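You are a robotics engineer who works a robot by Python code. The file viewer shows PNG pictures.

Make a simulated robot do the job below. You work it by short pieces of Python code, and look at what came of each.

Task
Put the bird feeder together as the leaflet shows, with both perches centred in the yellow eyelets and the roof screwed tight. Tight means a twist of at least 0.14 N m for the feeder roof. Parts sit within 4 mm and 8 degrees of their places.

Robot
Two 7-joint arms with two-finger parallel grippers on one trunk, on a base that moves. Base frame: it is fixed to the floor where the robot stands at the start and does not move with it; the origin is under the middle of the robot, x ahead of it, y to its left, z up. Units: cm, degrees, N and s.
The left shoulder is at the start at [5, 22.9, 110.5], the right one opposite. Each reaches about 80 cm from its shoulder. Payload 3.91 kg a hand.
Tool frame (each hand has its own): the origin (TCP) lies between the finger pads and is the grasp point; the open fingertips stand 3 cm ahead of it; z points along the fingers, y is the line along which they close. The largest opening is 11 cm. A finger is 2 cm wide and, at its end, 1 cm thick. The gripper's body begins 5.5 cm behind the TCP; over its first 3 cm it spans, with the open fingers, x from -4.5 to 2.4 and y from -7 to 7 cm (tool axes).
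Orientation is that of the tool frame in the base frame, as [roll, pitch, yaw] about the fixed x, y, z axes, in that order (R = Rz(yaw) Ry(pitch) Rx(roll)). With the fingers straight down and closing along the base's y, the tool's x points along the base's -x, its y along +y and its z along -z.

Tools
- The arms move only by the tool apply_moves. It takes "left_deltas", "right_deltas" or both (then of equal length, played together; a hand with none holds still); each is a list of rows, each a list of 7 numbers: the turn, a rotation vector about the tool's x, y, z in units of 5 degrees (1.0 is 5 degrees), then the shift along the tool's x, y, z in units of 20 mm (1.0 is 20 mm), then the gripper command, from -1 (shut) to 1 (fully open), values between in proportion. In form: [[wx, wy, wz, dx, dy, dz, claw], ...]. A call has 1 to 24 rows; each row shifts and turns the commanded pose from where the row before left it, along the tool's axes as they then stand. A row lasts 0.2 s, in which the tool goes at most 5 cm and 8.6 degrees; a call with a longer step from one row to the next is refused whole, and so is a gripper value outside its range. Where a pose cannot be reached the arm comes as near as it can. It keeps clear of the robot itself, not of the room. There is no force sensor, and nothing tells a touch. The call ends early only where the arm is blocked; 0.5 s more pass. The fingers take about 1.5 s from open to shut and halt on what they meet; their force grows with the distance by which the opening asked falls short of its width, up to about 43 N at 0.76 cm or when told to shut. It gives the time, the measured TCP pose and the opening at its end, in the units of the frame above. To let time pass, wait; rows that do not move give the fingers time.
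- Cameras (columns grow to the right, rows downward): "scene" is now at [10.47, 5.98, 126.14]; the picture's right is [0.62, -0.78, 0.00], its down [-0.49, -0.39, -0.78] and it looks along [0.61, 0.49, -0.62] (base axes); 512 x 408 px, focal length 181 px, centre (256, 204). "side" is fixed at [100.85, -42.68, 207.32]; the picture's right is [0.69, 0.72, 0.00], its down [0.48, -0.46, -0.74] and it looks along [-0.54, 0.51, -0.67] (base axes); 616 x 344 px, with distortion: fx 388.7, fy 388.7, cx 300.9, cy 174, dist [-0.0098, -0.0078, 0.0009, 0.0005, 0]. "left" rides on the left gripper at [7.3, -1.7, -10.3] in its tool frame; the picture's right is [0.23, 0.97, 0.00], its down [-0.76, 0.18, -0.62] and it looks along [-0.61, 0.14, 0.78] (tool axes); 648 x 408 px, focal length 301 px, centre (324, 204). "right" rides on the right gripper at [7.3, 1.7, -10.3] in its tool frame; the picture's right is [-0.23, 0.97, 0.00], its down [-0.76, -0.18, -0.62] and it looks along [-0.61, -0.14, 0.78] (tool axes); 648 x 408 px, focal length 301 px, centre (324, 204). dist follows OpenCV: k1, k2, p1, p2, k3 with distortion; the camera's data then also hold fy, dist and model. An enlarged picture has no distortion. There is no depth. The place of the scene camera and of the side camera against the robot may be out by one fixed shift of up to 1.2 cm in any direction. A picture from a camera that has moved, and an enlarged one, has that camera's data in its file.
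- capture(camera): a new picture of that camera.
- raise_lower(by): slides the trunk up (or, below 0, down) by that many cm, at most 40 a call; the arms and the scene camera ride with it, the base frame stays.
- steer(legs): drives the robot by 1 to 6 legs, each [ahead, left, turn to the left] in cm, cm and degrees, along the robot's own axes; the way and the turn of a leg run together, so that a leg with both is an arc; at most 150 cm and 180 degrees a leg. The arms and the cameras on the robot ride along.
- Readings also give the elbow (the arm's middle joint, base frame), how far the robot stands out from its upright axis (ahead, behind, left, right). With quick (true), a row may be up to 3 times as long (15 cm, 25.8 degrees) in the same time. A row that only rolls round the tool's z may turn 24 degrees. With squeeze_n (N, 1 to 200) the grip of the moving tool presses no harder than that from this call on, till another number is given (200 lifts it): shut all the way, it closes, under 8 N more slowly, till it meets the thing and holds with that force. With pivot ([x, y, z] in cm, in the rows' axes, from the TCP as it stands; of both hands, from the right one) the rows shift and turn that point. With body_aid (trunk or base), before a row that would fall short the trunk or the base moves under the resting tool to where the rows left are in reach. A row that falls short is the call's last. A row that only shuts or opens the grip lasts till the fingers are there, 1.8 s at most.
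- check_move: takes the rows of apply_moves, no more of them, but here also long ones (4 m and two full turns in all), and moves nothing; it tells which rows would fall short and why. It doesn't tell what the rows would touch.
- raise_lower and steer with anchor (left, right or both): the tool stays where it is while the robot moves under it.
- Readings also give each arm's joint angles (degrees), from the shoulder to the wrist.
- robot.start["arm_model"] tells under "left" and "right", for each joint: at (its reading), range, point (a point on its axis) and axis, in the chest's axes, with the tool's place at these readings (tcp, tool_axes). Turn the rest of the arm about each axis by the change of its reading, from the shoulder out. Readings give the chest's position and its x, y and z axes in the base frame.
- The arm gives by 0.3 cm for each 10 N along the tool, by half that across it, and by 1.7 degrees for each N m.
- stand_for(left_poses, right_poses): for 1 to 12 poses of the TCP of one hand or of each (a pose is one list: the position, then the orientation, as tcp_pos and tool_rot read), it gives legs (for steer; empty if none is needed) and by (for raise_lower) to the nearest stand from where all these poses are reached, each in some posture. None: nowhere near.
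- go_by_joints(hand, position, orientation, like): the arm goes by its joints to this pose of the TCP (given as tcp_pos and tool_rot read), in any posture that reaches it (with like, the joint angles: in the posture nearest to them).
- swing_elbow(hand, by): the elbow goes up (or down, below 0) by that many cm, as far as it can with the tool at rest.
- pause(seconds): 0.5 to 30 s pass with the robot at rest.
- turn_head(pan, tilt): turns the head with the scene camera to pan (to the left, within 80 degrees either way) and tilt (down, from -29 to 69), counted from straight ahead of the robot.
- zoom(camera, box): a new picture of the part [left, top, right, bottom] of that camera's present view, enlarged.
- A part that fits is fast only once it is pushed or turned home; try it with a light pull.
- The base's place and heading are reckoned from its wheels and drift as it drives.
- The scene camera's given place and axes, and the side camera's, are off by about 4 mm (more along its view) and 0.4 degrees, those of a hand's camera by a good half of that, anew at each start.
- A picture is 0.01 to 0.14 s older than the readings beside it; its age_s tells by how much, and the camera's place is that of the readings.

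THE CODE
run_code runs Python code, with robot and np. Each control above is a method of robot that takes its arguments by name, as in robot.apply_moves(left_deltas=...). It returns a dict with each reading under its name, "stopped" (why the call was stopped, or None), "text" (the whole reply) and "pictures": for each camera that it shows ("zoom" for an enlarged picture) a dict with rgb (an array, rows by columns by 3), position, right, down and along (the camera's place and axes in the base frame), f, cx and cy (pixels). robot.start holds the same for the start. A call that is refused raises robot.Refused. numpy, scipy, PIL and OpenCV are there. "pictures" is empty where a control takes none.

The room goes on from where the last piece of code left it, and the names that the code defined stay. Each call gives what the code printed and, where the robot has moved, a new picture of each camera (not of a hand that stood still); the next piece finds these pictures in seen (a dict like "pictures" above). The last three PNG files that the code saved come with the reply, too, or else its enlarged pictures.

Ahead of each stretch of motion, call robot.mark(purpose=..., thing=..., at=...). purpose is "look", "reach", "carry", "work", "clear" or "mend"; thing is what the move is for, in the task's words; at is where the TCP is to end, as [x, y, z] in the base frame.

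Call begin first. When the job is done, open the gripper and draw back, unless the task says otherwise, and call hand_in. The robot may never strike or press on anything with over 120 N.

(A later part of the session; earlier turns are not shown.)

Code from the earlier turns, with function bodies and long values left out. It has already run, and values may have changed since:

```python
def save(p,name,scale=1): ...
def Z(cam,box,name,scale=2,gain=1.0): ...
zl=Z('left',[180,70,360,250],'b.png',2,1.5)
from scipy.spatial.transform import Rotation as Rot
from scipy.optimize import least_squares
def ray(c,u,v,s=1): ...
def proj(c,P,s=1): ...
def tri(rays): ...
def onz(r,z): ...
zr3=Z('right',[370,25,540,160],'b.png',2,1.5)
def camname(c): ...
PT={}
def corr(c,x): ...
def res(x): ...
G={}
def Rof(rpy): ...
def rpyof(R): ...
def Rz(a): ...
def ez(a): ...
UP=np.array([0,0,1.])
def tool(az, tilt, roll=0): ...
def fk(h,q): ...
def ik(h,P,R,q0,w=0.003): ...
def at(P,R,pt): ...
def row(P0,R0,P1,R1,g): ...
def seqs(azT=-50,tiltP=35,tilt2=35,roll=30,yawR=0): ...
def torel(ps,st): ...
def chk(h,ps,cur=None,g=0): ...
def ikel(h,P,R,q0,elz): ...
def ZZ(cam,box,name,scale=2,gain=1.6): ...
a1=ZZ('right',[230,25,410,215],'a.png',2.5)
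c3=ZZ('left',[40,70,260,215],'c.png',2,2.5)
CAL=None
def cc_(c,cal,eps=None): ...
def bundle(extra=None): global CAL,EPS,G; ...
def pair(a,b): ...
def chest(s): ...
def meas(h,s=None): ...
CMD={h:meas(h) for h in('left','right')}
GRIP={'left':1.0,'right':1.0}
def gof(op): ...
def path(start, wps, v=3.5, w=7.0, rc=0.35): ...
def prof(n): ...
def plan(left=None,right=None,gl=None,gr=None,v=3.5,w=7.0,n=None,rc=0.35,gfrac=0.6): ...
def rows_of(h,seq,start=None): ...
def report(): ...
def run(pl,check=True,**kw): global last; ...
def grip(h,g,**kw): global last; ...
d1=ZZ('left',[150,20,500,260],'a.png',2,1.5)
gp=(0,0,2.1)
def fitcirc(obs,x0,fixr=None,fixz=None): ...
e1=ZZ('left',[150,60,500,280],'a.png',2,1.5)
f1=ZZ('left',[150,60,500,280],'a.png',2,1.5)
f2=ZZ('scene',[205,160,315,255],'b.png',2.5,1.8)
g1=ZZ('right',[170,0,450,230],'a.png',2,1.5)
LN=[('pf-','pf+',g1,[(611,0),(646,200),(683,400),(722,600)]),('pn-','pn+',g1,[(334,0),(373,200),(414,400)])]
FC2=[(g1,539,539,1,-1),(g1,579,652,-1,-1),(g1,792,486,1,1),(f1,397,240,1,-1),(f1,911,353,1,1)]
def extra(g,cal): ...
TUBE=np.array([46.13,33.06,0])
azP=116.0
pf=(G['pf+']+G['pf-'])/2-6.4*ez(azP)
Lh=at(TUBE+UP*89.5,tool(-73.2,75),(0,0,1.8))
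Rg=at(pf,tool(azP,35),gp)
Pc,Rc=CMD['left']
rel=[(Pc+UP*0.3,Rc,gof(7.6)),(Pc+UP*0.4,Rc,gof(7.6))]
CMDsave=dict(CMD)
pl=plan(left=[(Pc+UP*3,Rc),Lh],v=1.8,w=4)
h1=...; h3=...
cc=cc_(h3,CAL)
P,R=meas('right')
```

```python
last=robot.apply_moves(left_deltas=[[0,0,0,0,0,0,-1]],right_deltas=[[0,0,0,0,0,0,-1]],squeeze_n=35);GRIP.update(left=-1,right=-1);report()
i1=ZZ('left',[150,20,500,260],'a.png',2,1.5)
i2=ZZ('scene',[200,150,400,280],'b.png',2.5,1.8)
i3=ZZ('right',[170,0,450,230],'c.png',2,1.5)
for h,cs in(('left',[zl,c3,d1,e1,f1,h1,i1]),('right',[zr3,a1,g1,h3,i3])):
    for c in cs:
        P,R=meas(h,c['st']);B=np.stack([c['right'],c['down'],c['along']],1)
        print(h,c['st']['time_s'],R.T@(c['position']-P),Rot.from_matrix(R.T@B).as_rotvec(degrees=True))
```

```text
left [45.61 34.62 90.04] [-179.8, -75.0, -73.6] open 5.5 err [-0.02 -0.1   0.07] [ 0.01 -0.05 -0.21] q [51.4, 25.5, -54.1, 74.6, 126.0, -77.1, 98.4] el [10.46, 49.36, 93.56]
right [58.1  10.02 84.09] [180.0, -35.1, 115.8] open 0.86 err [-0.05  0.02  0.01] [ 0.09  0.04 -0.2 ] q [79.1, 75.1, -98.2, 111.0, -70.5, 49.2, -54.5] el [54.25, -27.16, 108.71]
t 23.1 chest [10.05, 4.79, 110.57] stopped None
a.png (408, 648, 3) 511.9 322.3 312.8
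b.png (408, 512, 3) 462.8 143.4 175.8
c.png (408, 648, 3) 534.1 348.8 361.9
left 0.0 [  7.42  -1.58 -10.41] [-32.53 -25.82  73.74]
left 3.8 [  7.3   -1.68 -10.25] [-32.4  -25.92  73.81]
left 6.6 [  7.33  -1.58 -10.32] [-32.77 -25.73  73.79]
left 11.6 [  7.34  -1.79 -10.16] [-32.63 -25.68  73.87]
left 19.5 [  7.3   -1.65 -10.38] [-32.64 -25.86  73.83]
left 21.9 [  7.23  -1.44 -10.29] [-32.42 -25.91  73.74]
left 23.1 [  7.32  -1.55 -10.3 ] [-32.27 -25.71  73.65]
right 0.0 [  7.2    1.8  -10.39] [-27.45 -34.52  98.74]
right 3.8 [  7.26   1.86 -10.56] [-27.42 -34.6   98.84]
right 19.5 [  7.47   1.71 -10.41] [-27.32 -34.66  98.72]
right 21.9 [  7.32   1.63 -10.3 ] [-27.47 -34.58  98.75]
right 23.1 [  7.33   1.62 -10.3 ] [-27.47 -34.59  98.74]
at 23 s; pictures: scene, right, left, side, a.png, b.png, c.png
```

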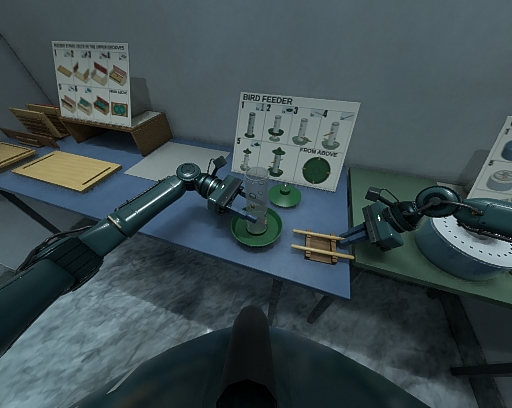

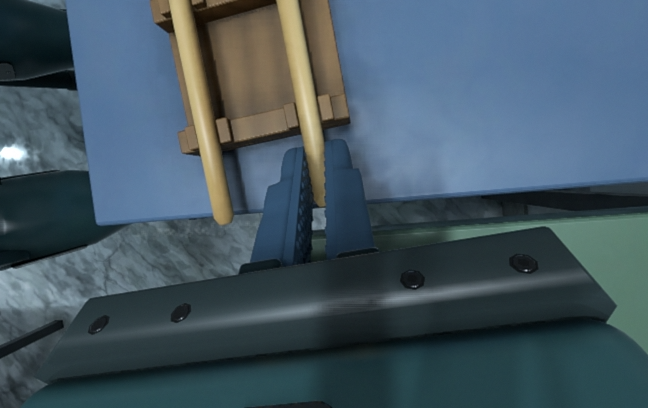

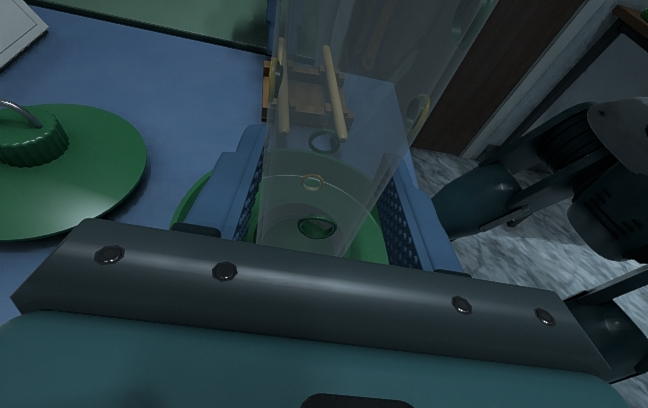

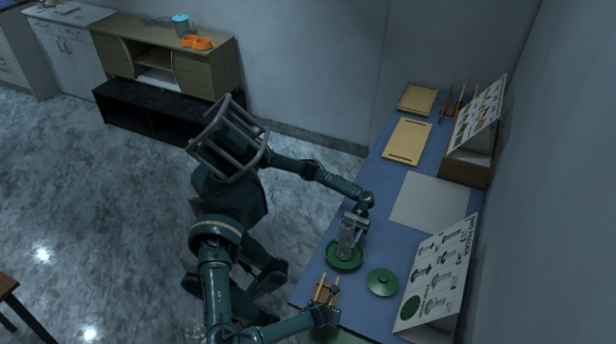

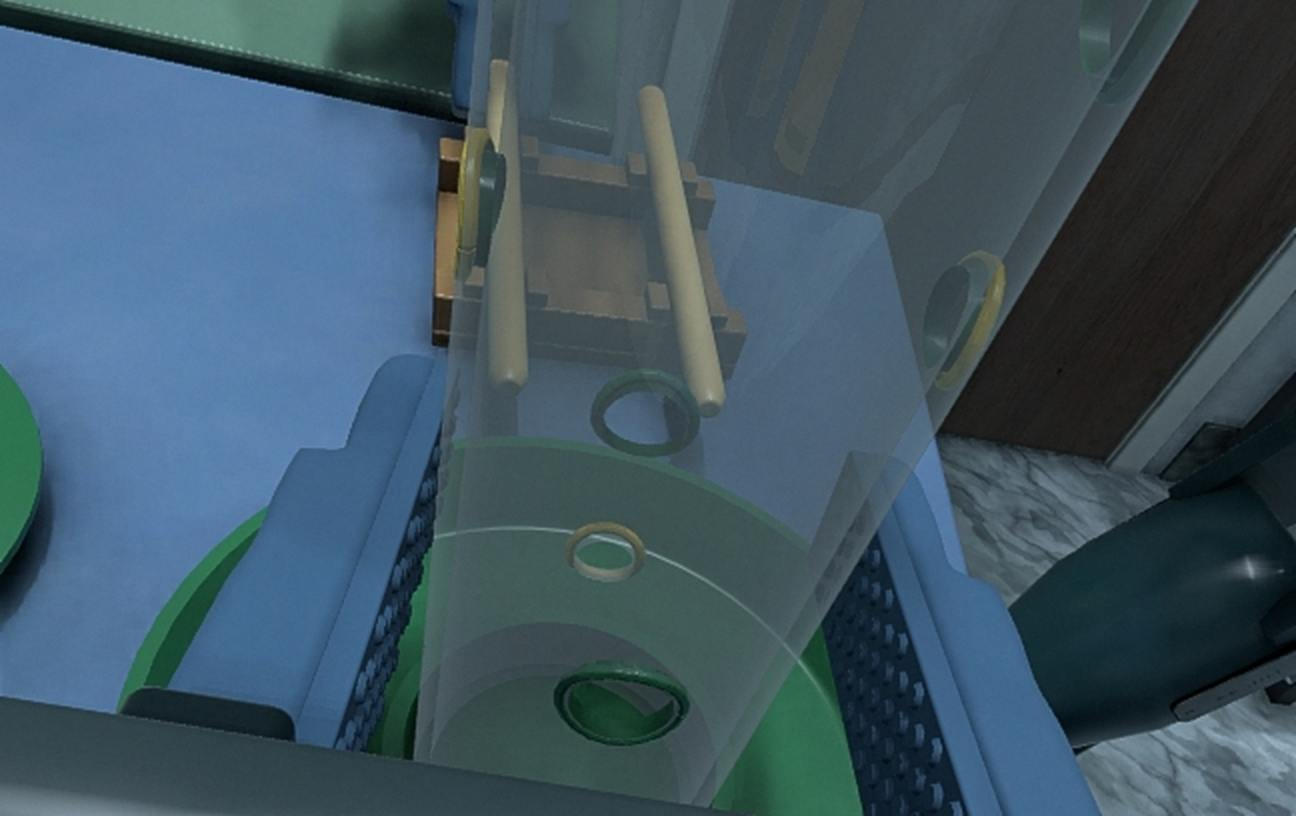

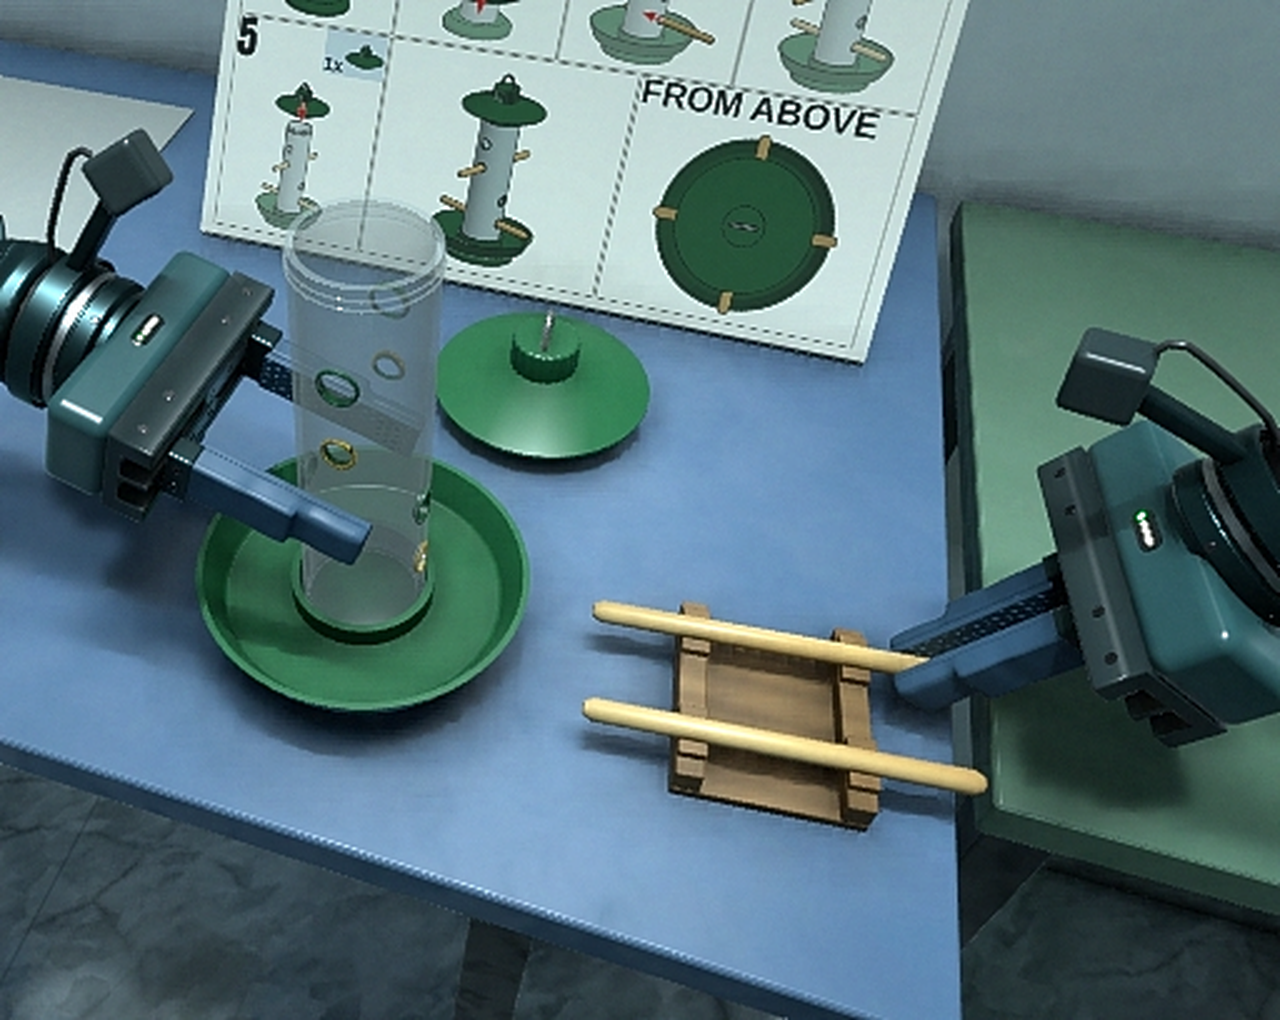

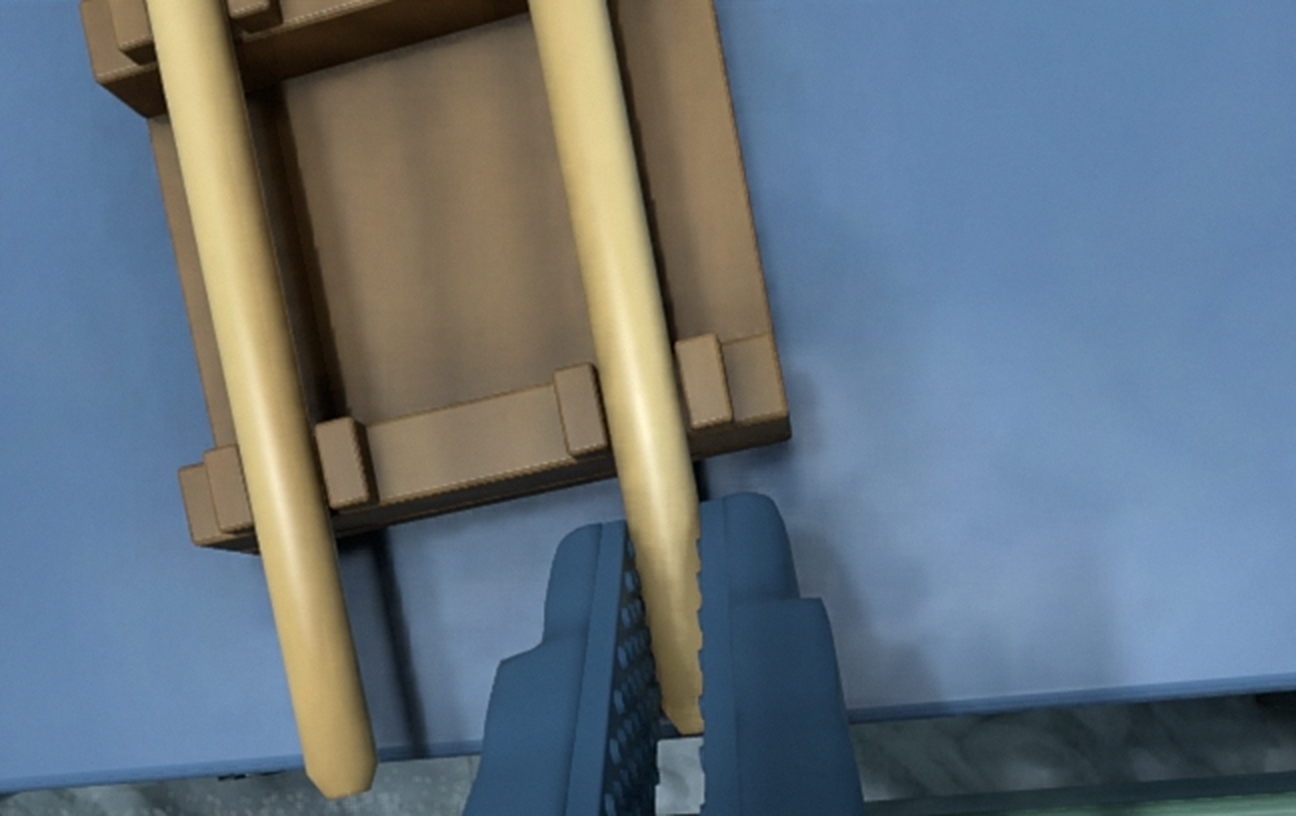

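```python
Pc,Rc=CMD['right']
tipT=Rc.T@(np.r_[G['pf+'][:2],82.40]-Pc);print(tipT,Rc.T@(np.r_[G['pf-'][:2],82.40]-Pc))
az1=106.8;EY1=np.array([46.08,33.05,85.55])
R1=tool(az1,35)
A1=at(EY1-(2.75+0.8)*ez(az1),R1,tipT)
W1=(Pc+UP*3.6,Rc)
W2=at(EY1-(2.75+2.6)*ez(az1)+UP*0.2,tool(az1+2,35),tipT)
pl=plan(right=[W1,W2,A1],v=2.0,w=4,rc=0.45)
robot.mark(purpose='carry',thing='first perch',at=list(map(float,at(EY1+8*ez(az1),R1,tipT)[0])))
if run(pl):
    j1=ZZ('left',[250,110,400,230],'a.png',2,1.8)
    j2=ZZ('scene',[235,195,295,243],'b.png',2.5,1.8)
    j3=ZZ('side',[300,225,380,300],'c.png',2,1.8)
```

```text
[11.79  0.   10.3 ] [-1.26 -0.    1.17]
left [45.61 34.62 90.04] [-179.8, -75.0, -73.6] open 5.5 err [-0.02 -0.1   0.07] [ 0.01 -0.05 -0.21] q [52.1, 25.9, -55.4, 74.6, 127.1, -76.5, 98.0] el [10.57, 49.63, 93.88]
right [51.34 14.97 87.28] [-180.0, -35.1, 106.6] open 0.86 err [-0.26  0.22  0.05] [ 0.1   0.03 -0.2 ] q [86.3, 70.5, -102.2, 126.3, -91.2, 44.0, -15.9] el [55.12, -24.77, 109.53]
t 25.1 chest [10.05, 4.8, 110.59] stopped None
a.png (408, 648, 3) 1023.8 320.6 319.6
b.png (408, 512, 3) 1536.7 179.5 76.5
c.png (346, 616, 3) 1794.3 127.4 -235.5
at 25 s; pictures: scene, right, side, a.png, b.png, c.png
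```

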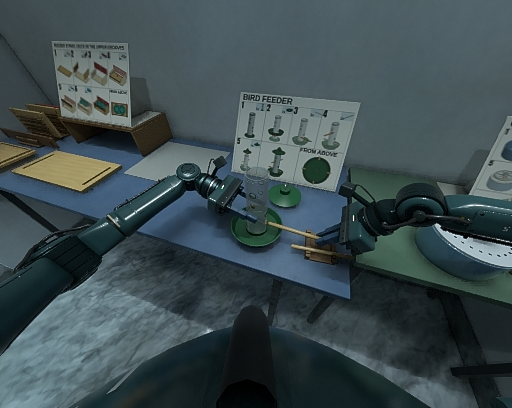

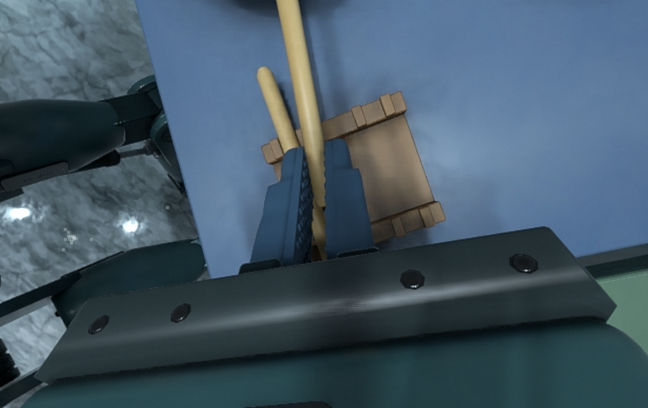

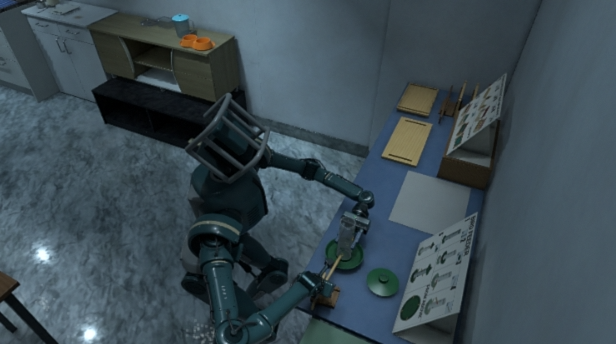

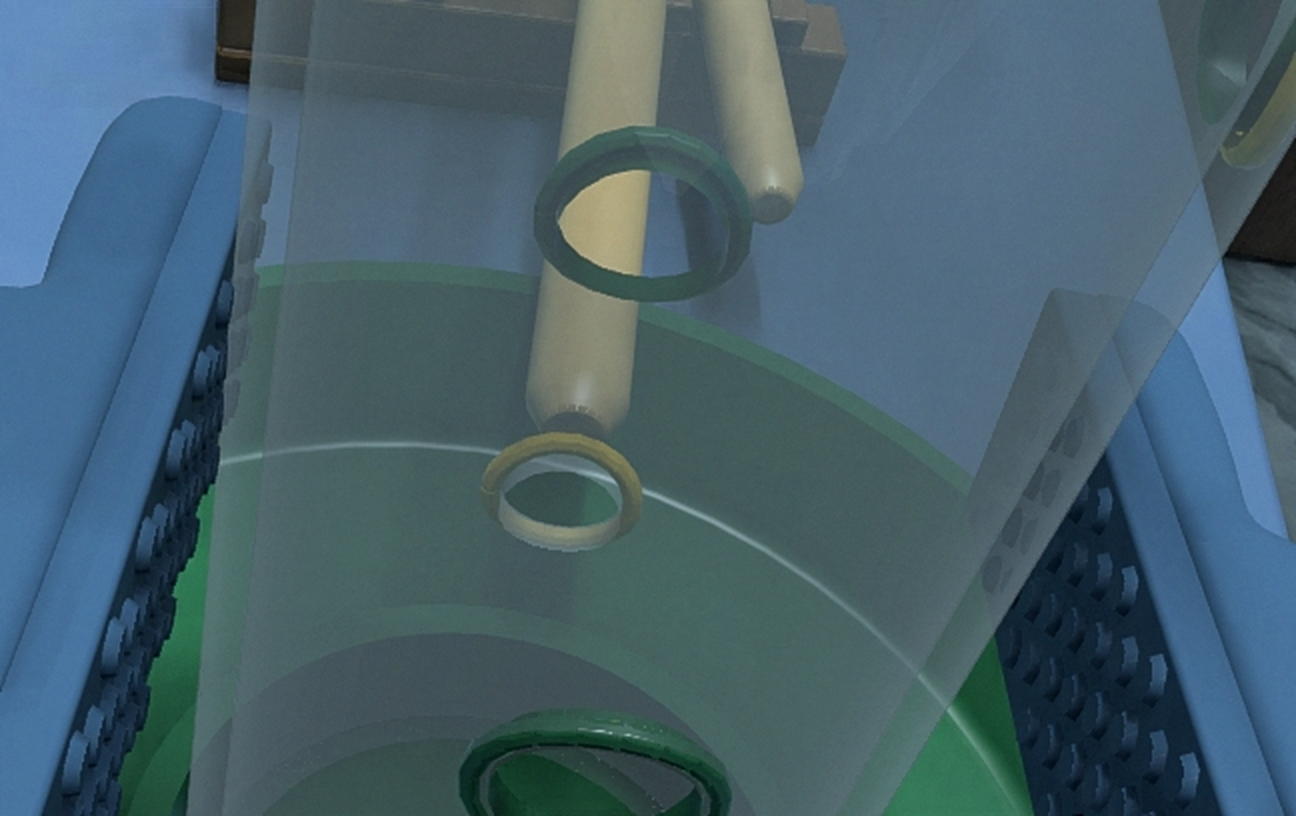

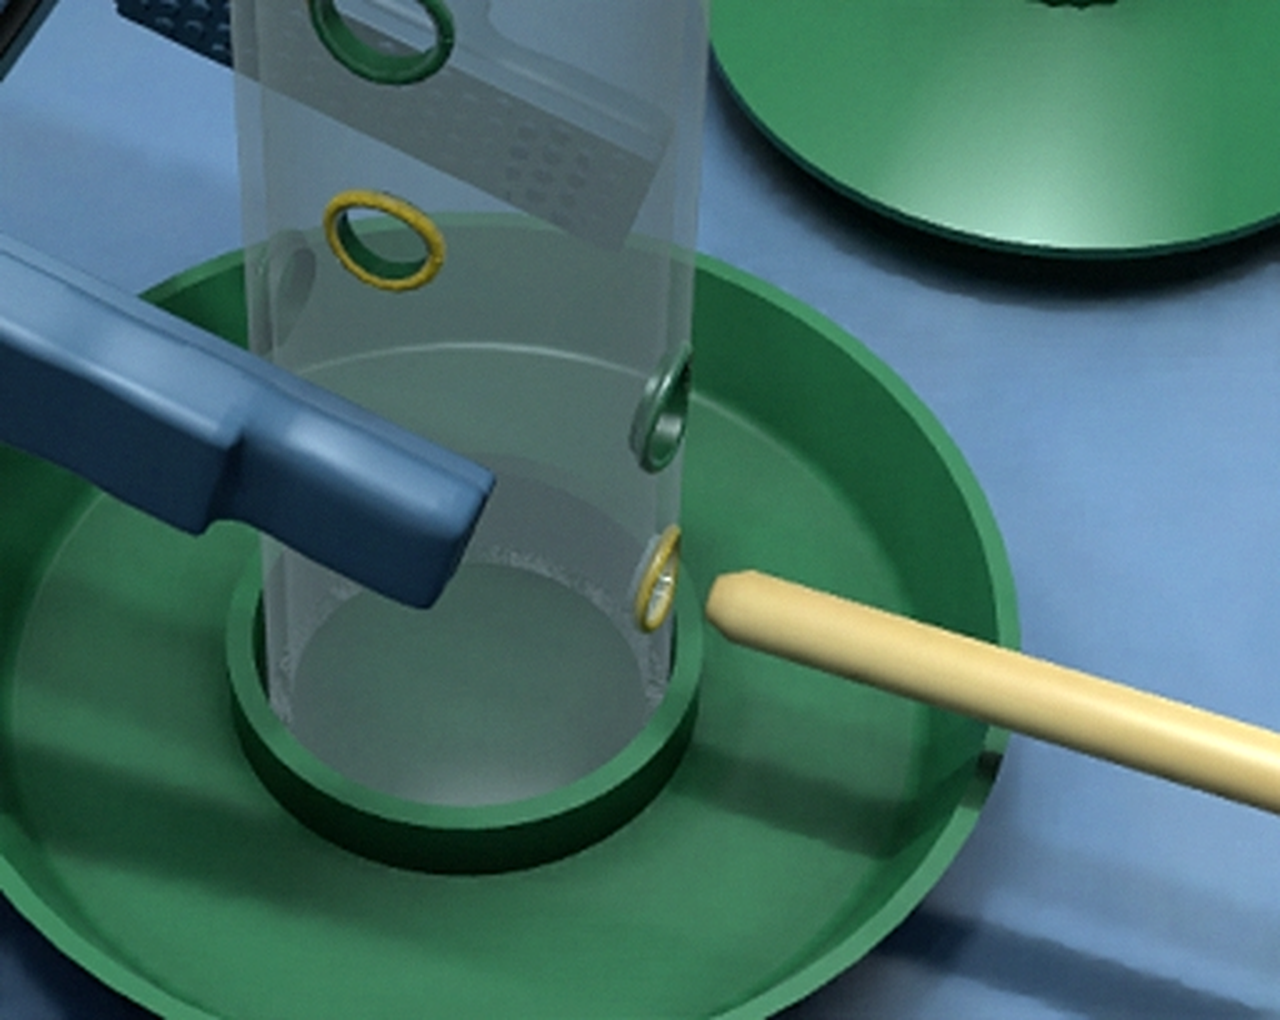

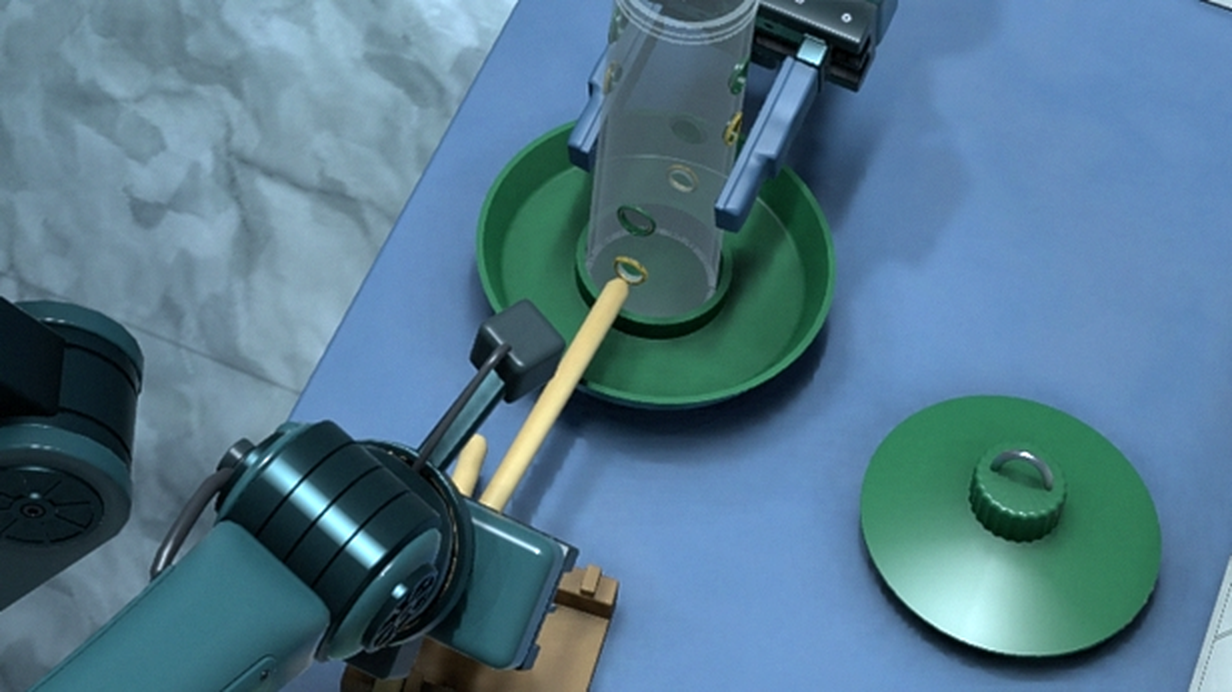

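```python
def adj(c,refs):
    # shift the picture centre so that known points fall where they are seen
    cc=cc_(c,CAL);d=np.mean([np.array(uv)-proj(cc,P,c['s'])[0] for P,uv in refs],0)/c['s'];cc['cx']+=d[0];cc['cy']+=d[1];return cc,d*c['s']
def fitline(obs,O,az):
    a=ez(az);l=ez(az+90)
    def f(x):
        P=O+l*x[0]+UP*x[1];d=a+l*x[2]+UP*x[3];r=[]
        for cc,pts in obs:
            for u,v in pts:
                o,dd=ray(cc,u,v,cc['s']);n=np.cross(d,dd);r.append((P-o)@n/np.linalg.norm(n))
        return r
    s=least_squares(f,np.zeros(4));x=s.x
    return 'left %.2f up %.2f yaw %.2f pitch %.2f res %.3f'%(x[0],x[1],np.degrees(x[2]),np.degrees(x[3]),np.abs(s.fun).max())
En=EY1-2.7*ez(az1);Ef=EY1+2.7*ez(az1)
cl,d=adj(j1,[(En,(562,490))]);print(d)
cs,d=adj(j2,[(En,(659,578))]);print(d)
cd,d=adj(j3,[(En,(630,270))]);print(d,proj(cd,Ef,2))
print('green pair in left',proj(cl,[En+UP*3.38,Ef+UP*3.38],2),'seen (643,213),(596,~790)')
tip,e=tri([ray(cl,575,424,2),ray(cs,712,601,2.5),ray(cd,620,282,2)]);print('tip rel',np.array([(tip-En)@ez(az1),(tip-En)@ez(az1+90),(tip-En)[2]]),e)
ol=(cl,[(580.5,380),(616.5,50)]);os_=(cs,[(800,623.5),(1250,762.5)]);od=(cd,[(600,319),(500,495)])
print(fitline([ol,os_,od],En,az1));print(fitline([ol,os_],En,az1));print(fitline([od,os_],En,az1))
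```

```text
[  8.62 -17.63]
[-3.69 -3.15]
[ 1.06 -0.7 ] [[683.03 177.99]]
green pair in left [[642.27 218.89]
 [589.89 803.34]] seen (643,213),(596,~790)
tip rel [-0.78  0.09  0.03] [0.04 0.03 0.02]
left 0.07 up 0.05 yaw 0.20 pitch 0.32 res 0.014
left 0.05 up 0.03 yaw -0.01 pitch 0.01 res 0.000
left 0.07 up 0.05 yaw 0.24 pitch 0.33 res 0.000
at 25 s; pictures: none, as the robot has not moved
```

```python
Pc,Rc=CMD['right'];a=ez(az1);l=ez(az1+90);off=-0.06*l-0.04*UP
robot.mark(purpose='work',thing='first perch',at=list(map(float,Pc+11.48*a)))
pl={'right':[(Pc+off+a*s,Rc,-1) for s in(0.3,0.7,1.2,1.8,2.6,3.5,4.3,4.9,5.2)]}
if run(pl):
    j1=ZZ('left',[230,130,400,260],'a.png',2,1.8)
    j2=ZZ('scene',[235,195,295,243],'b.png',2.5,1.8)
    j3=ZZ('side',[315,228,375,278],'c.png',2,1.8)
```

```text
left [45.61 34.62 90.04] [-179.8, -75.0, -73.6] open 5.5 err [-0.02 -0.1   0.07] [ 0.01 -0.05 -0.21] q [52.1, 25.9, -55.4, 74.5, 127.1, -76.5, 98.0] el [10.57, 49.63, 93.88]
right [50.08 19.93 87.2 ] [-180.0, -35.1, 106.8] open 0.86 err [-0.08  0.19  0.01] [0.1  0.03 0.  ] q [85.5, 60.2, -100.9, 122.8, -96.2, 43.9, -6.6] el [57.44, -19.79, 108.88]
t 27.3 chest [10.05, 4.79, 110.59] stopped None
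a.png (408, 648, 3) 945.0 352.2 232.2
b.png (408, 512, 3) 1536.7 179.5 76.5
c.png (346, 616, 3) 2694.4 2.0 -374.4
at 27 s; pictures: scene, right, side, a.png, b.png, c.png
```

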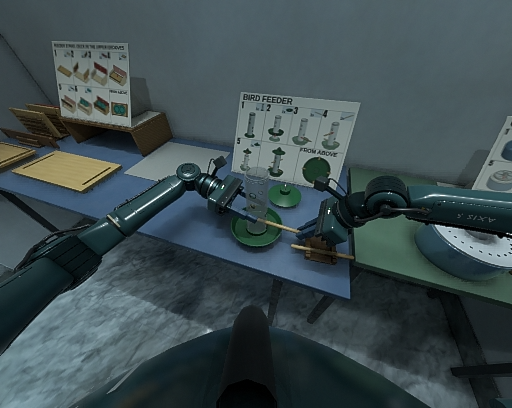

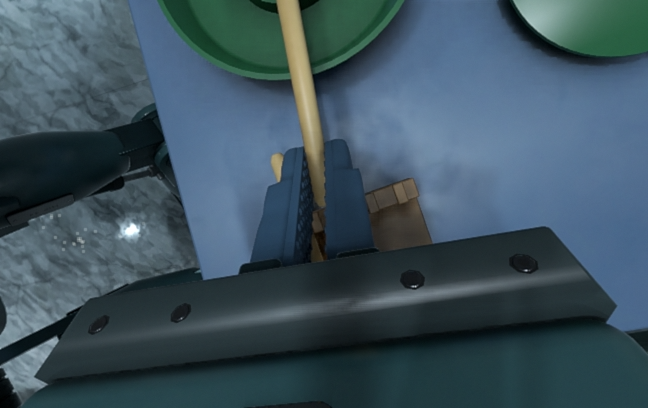

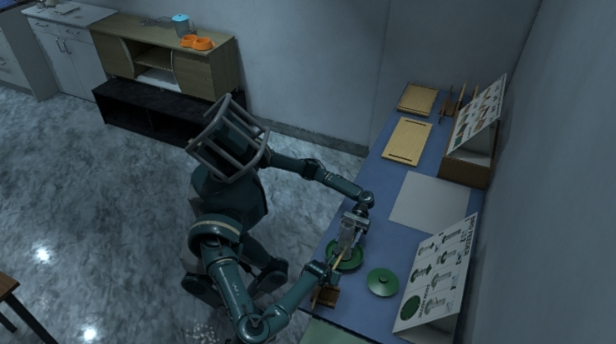

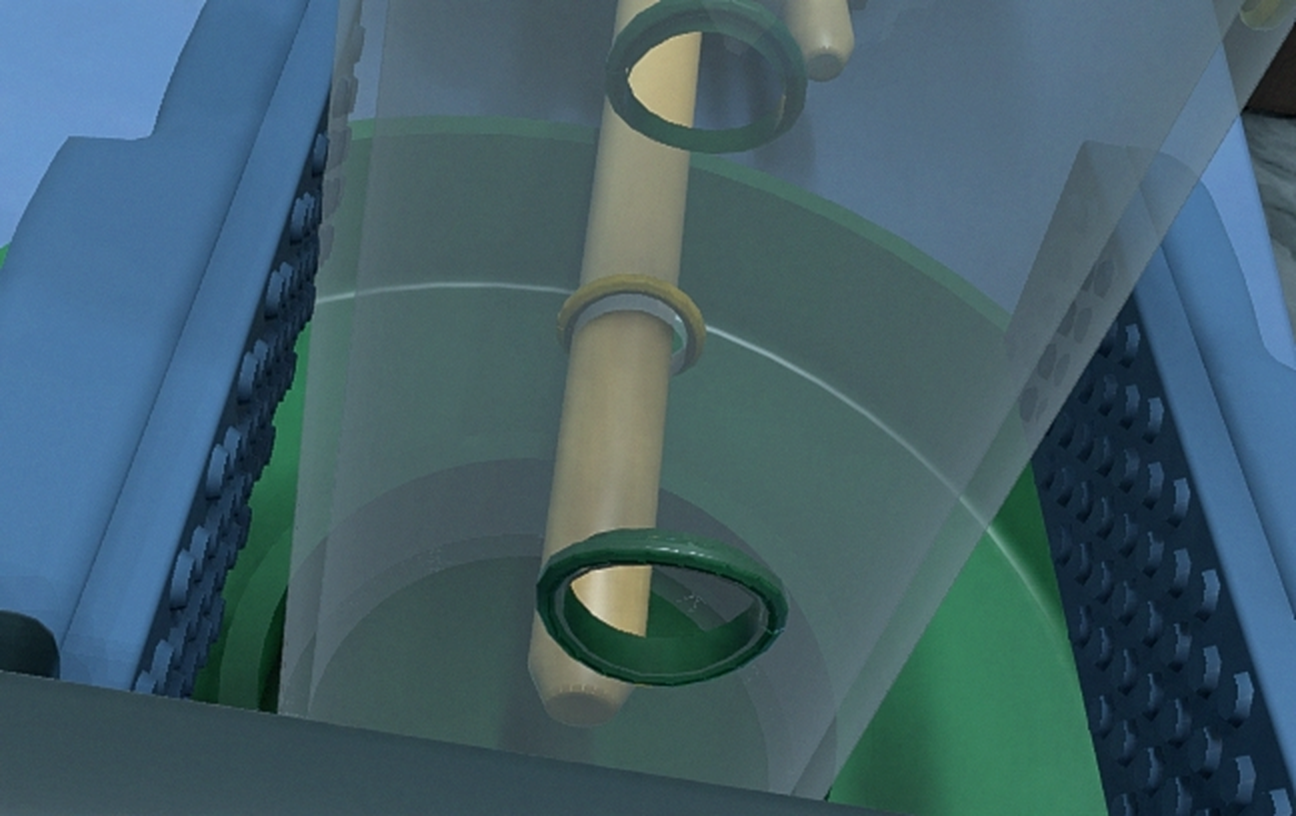

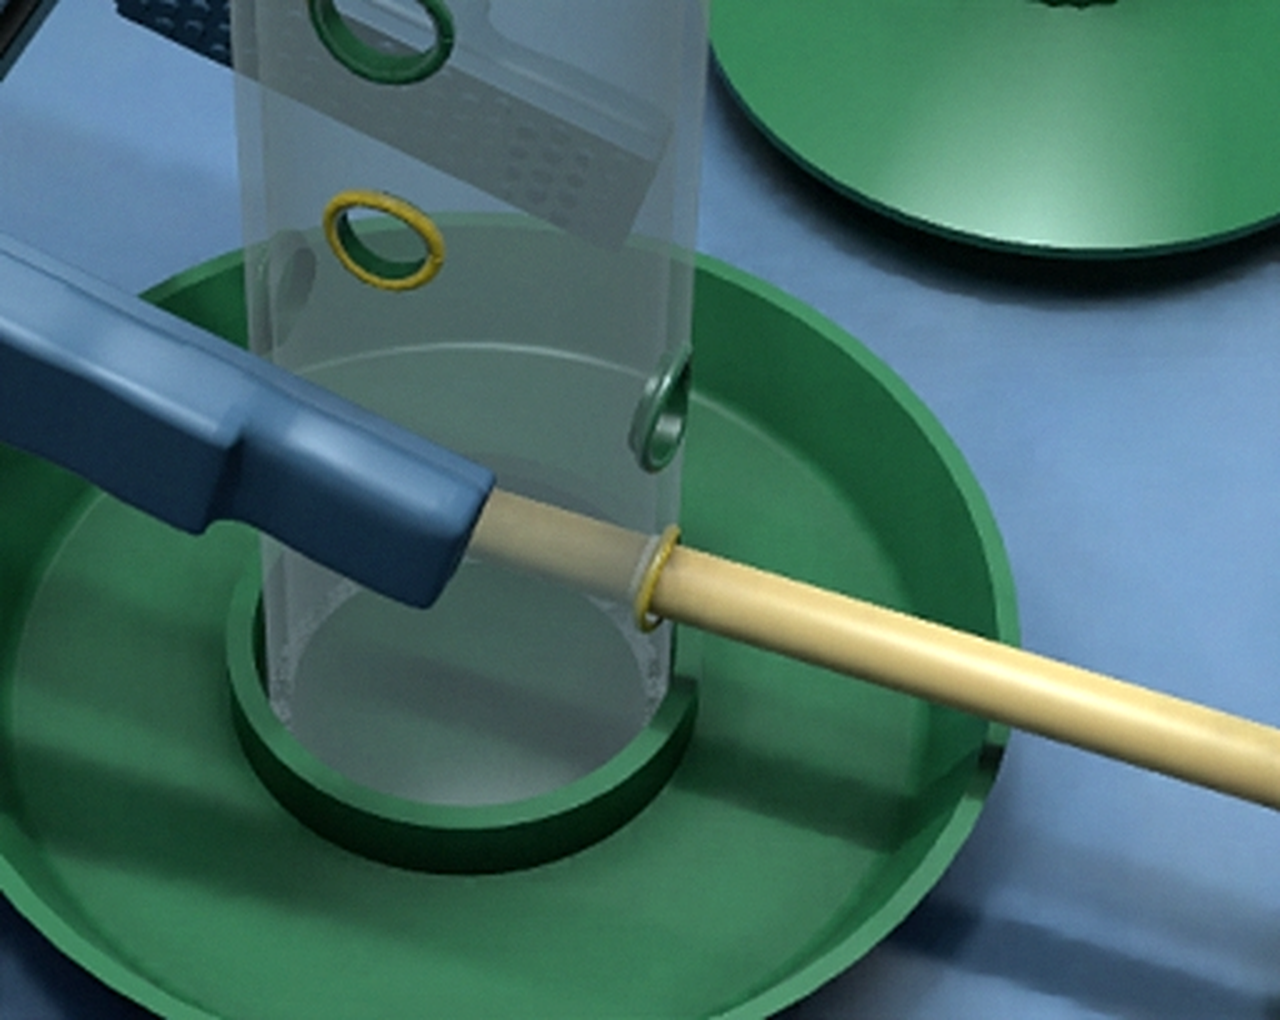

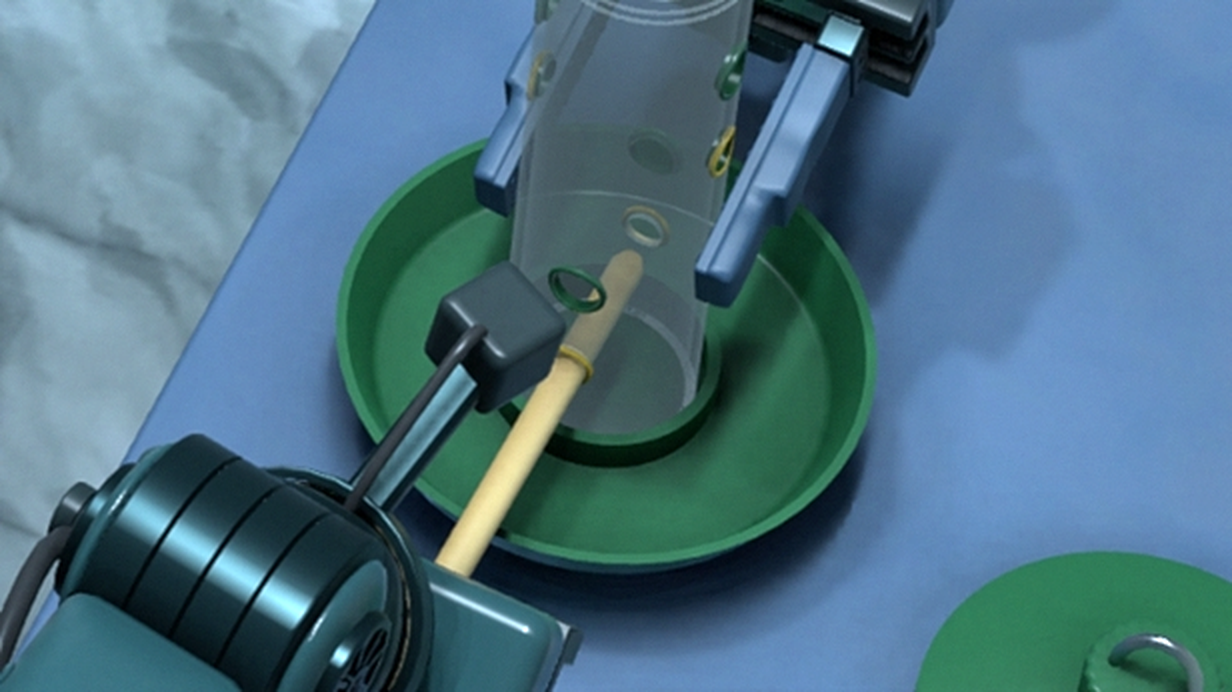

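```python
Pc,Rc=CMD['right'];off=0.04*l
pl={'right':[(Pc+off+a*s,Rc,-1) for s in(0.3,0.7,1.1,1.6,2.3,3.2,4.1,4.9,5.5,5.95,6.25)]}
if run(pl):
    j1=ZZ('left',[230,60,400,260],'a.png',2,1.8)
    j2=ZZ('scene',[210,185,310,255],'b.png',2.5,1.8)
    j3=ZZ('right',[170,0,450,230],'c.png',2,1.5)
```

```text
left [45.61 34.62 90.04] [-179.8, -75.0, -73.6] open 5.5 err [-0.02 -0.1   0.07] [ 0.01 -0.05 -0.21] q [52.1, 25.9, -55.4, 74.5, 127.1, -76.5, 98.0] el [10.57, 49.63, 93.88]
right [48.25 25.79 87.18] [179.9, -35.1, 106.8] open 0.86 err [-0.06  0.07 -0.01] [ 0.12 -0.05 -0.06] q [84.7, 47.9, -99.1, 117.1, -100.8, 45.0, 2.7] el [58.97, -13.53, 107.98]
t 29.9 chest [10.05, 4.8, 110.59] stopped None
a.png (408, 648, 3) 614.3 342.4 293.8
b.png (408, 512, 3) 925.6 235.5 122.1
c.png (408, 648, 3) 534.1 348.8 361.9
at 30 s; pictures: scene, right, side, a.png, b.png, c.png
```

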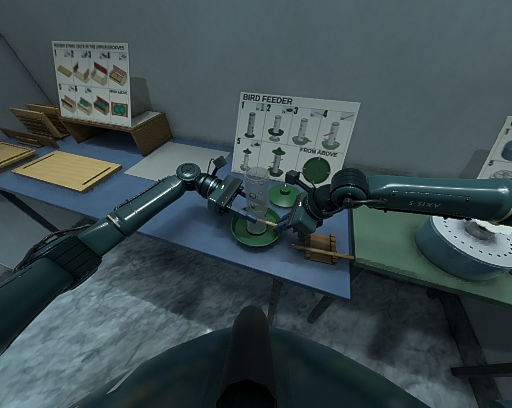

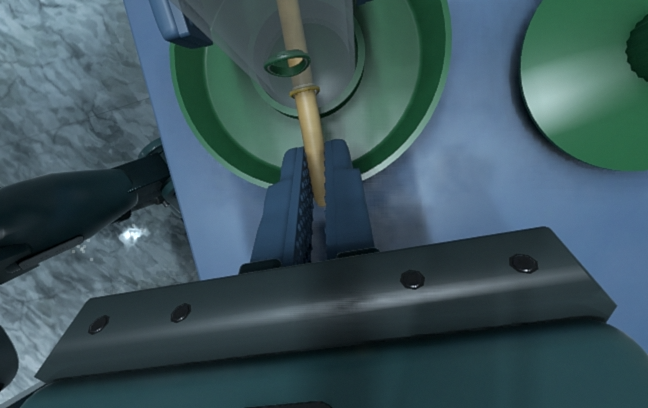

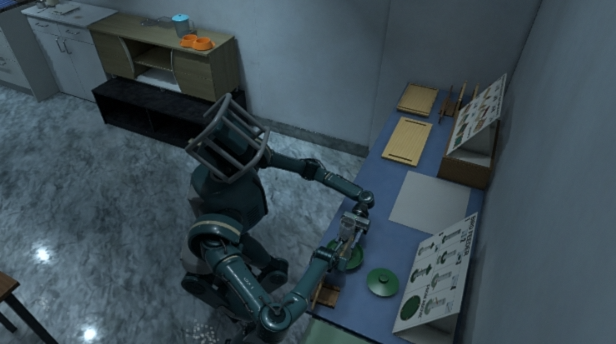

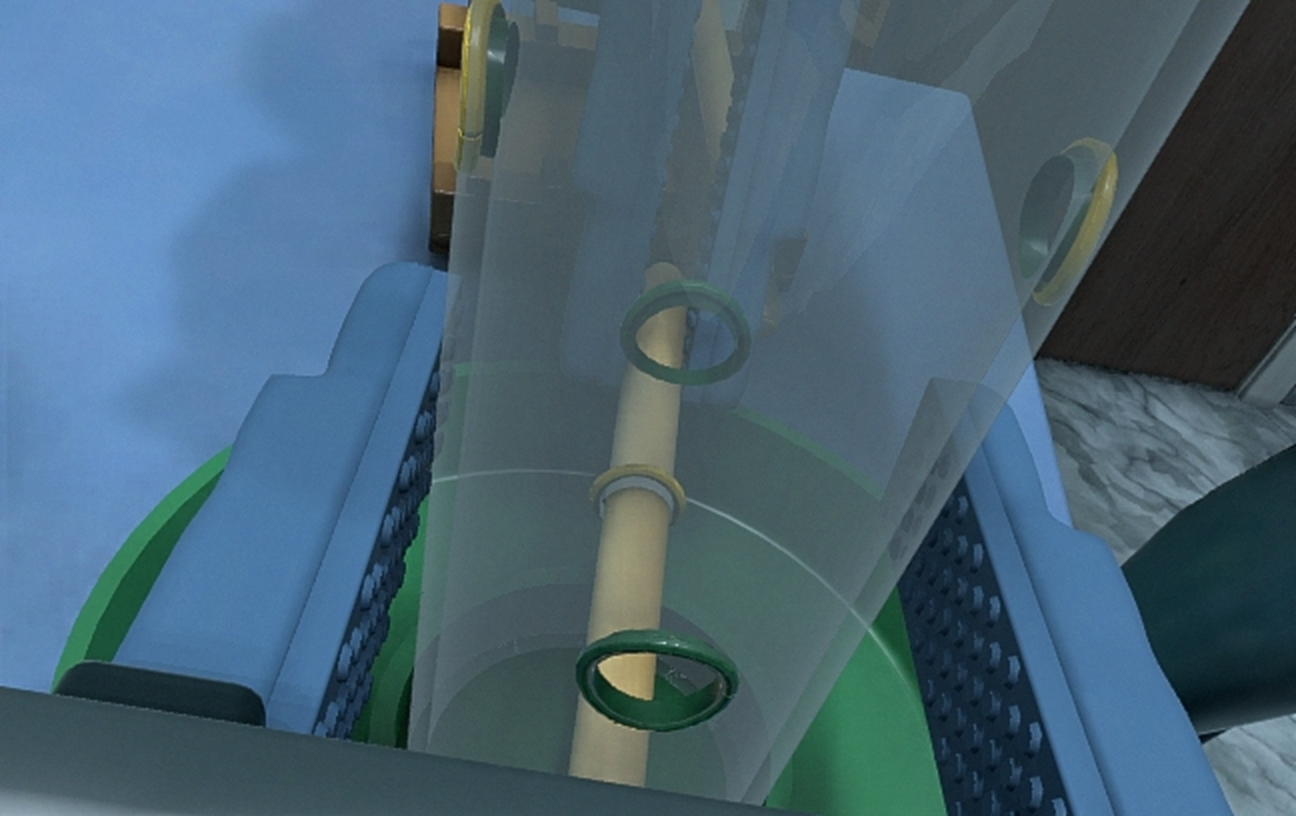

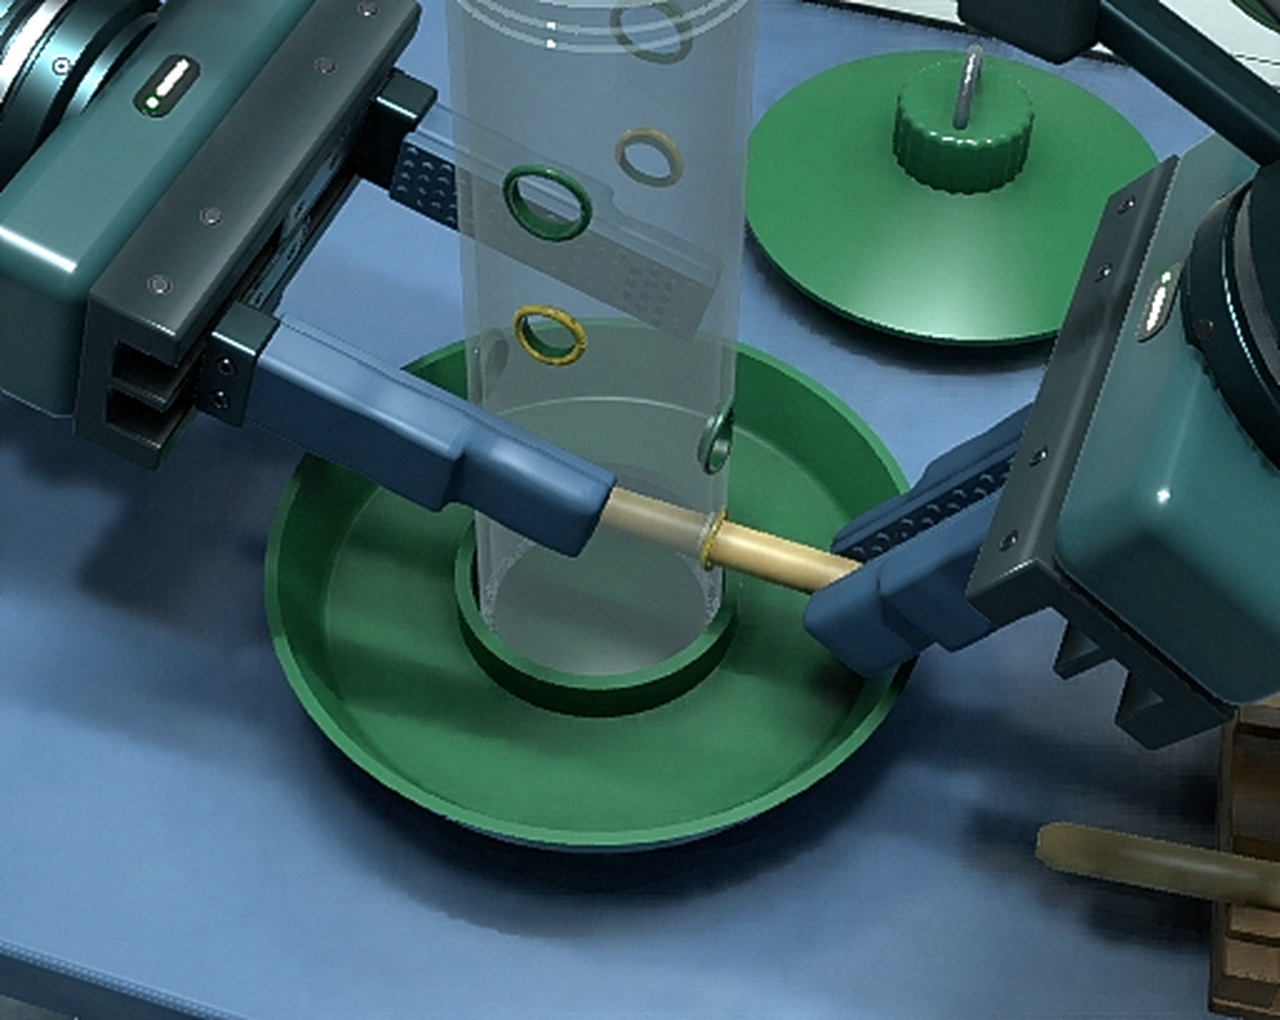

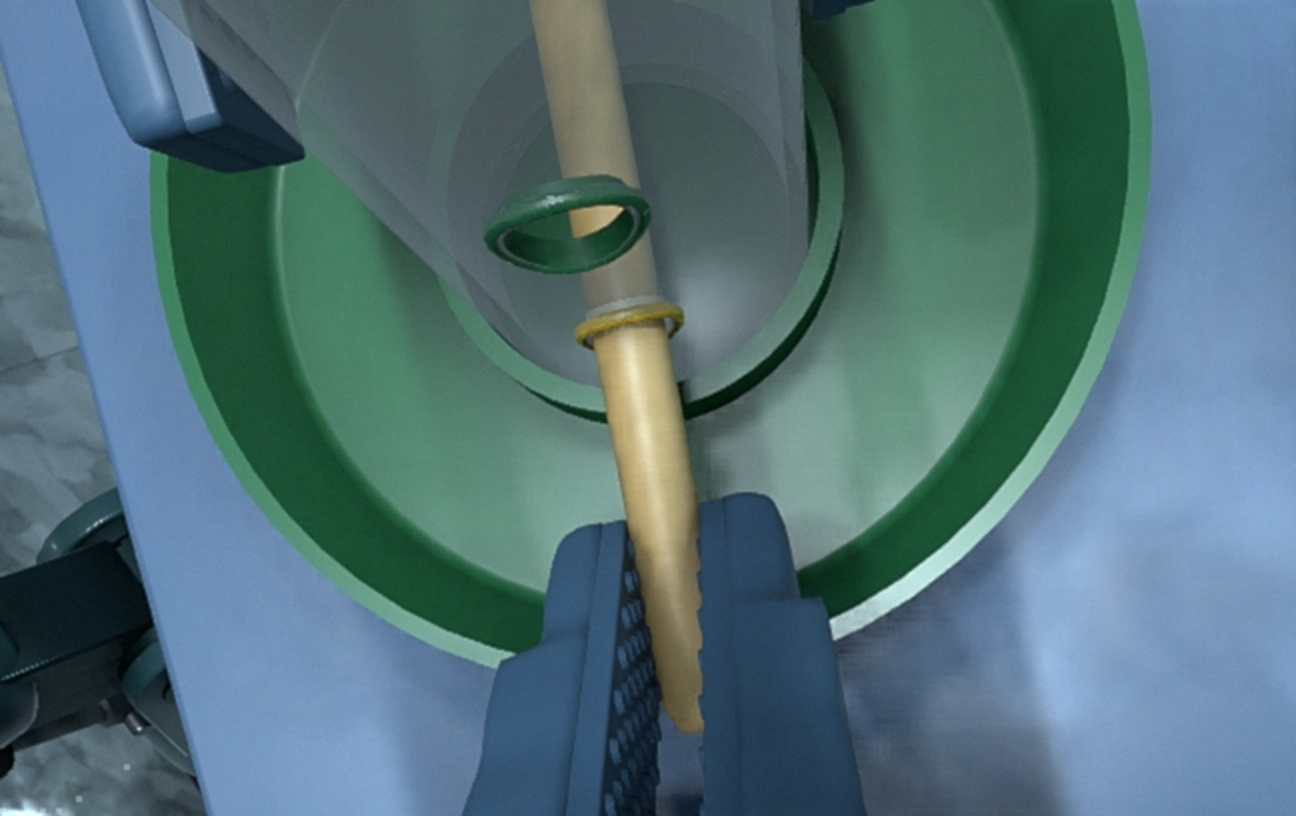

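```python
cc=cc_(j3,CAL)
Q1=onz(ray(cc,630,327,2),85.55);Q2=onz(ray(cc,702,724,2),85.55);print(Q1,Q2,(Q1-Q2)@a,'want 5.3')
cl,d=adj(j1,[(En,(637,498))]);Q=onz(ray(cl,665,268,2),85.55);print(d,(En-Q)@a)
Pc,Rc=CMD['right'];P,R=meas('right');print((P+R@tipT-EY1)@a)
```

```text
[46.86 30.47 85.55] [48.34 25.42 85.55] 5.262350638544916 want 5.3
[  4.29 -10.94] 5.4571924158894785
7.991591165164106
at 30 s; pictures: none, as the robot has not moved
```

```python
t2=10;az2=16.85;EY2=np.array([46.08,33.05,93.53]);azN=116.06
pn=(G['pn+']+G['pn-'])/2-6.4*ez(azN);pn[2]=82.36
Rg2=at(pn,tool(azN,t2),gp)
tip2=Rg2[1].T@(np.r_[G['pn+'][:2],82.40]-Rg2[0])
def way2(roll):
    return [(Rg2[0]+UP*7,Rg2[1])]+[at(EY2-r_*ez(z_)+UP*dz,tool(z_,t2,roll*k),tip2) for z_,r_,dz,k in[(95,7,0,.2),(70,4.9,0.2,.5),(45,4.6,0.2,.8),(26,4.2,0.1,1),(az2,3.55,0,1)]]
for roll in(0,10):
    print(roll,chk('right',[(Rg2[0]+UP*4,Rg2[1]),Rg2]+way2(roll)+[at(EY2+8*ez(az2),tool(az2,t2,roll),tip2)],cur=last))
```

```text
0 every row is in reach
10 every row is in reach
at 30 s; pictures: scene, side
```

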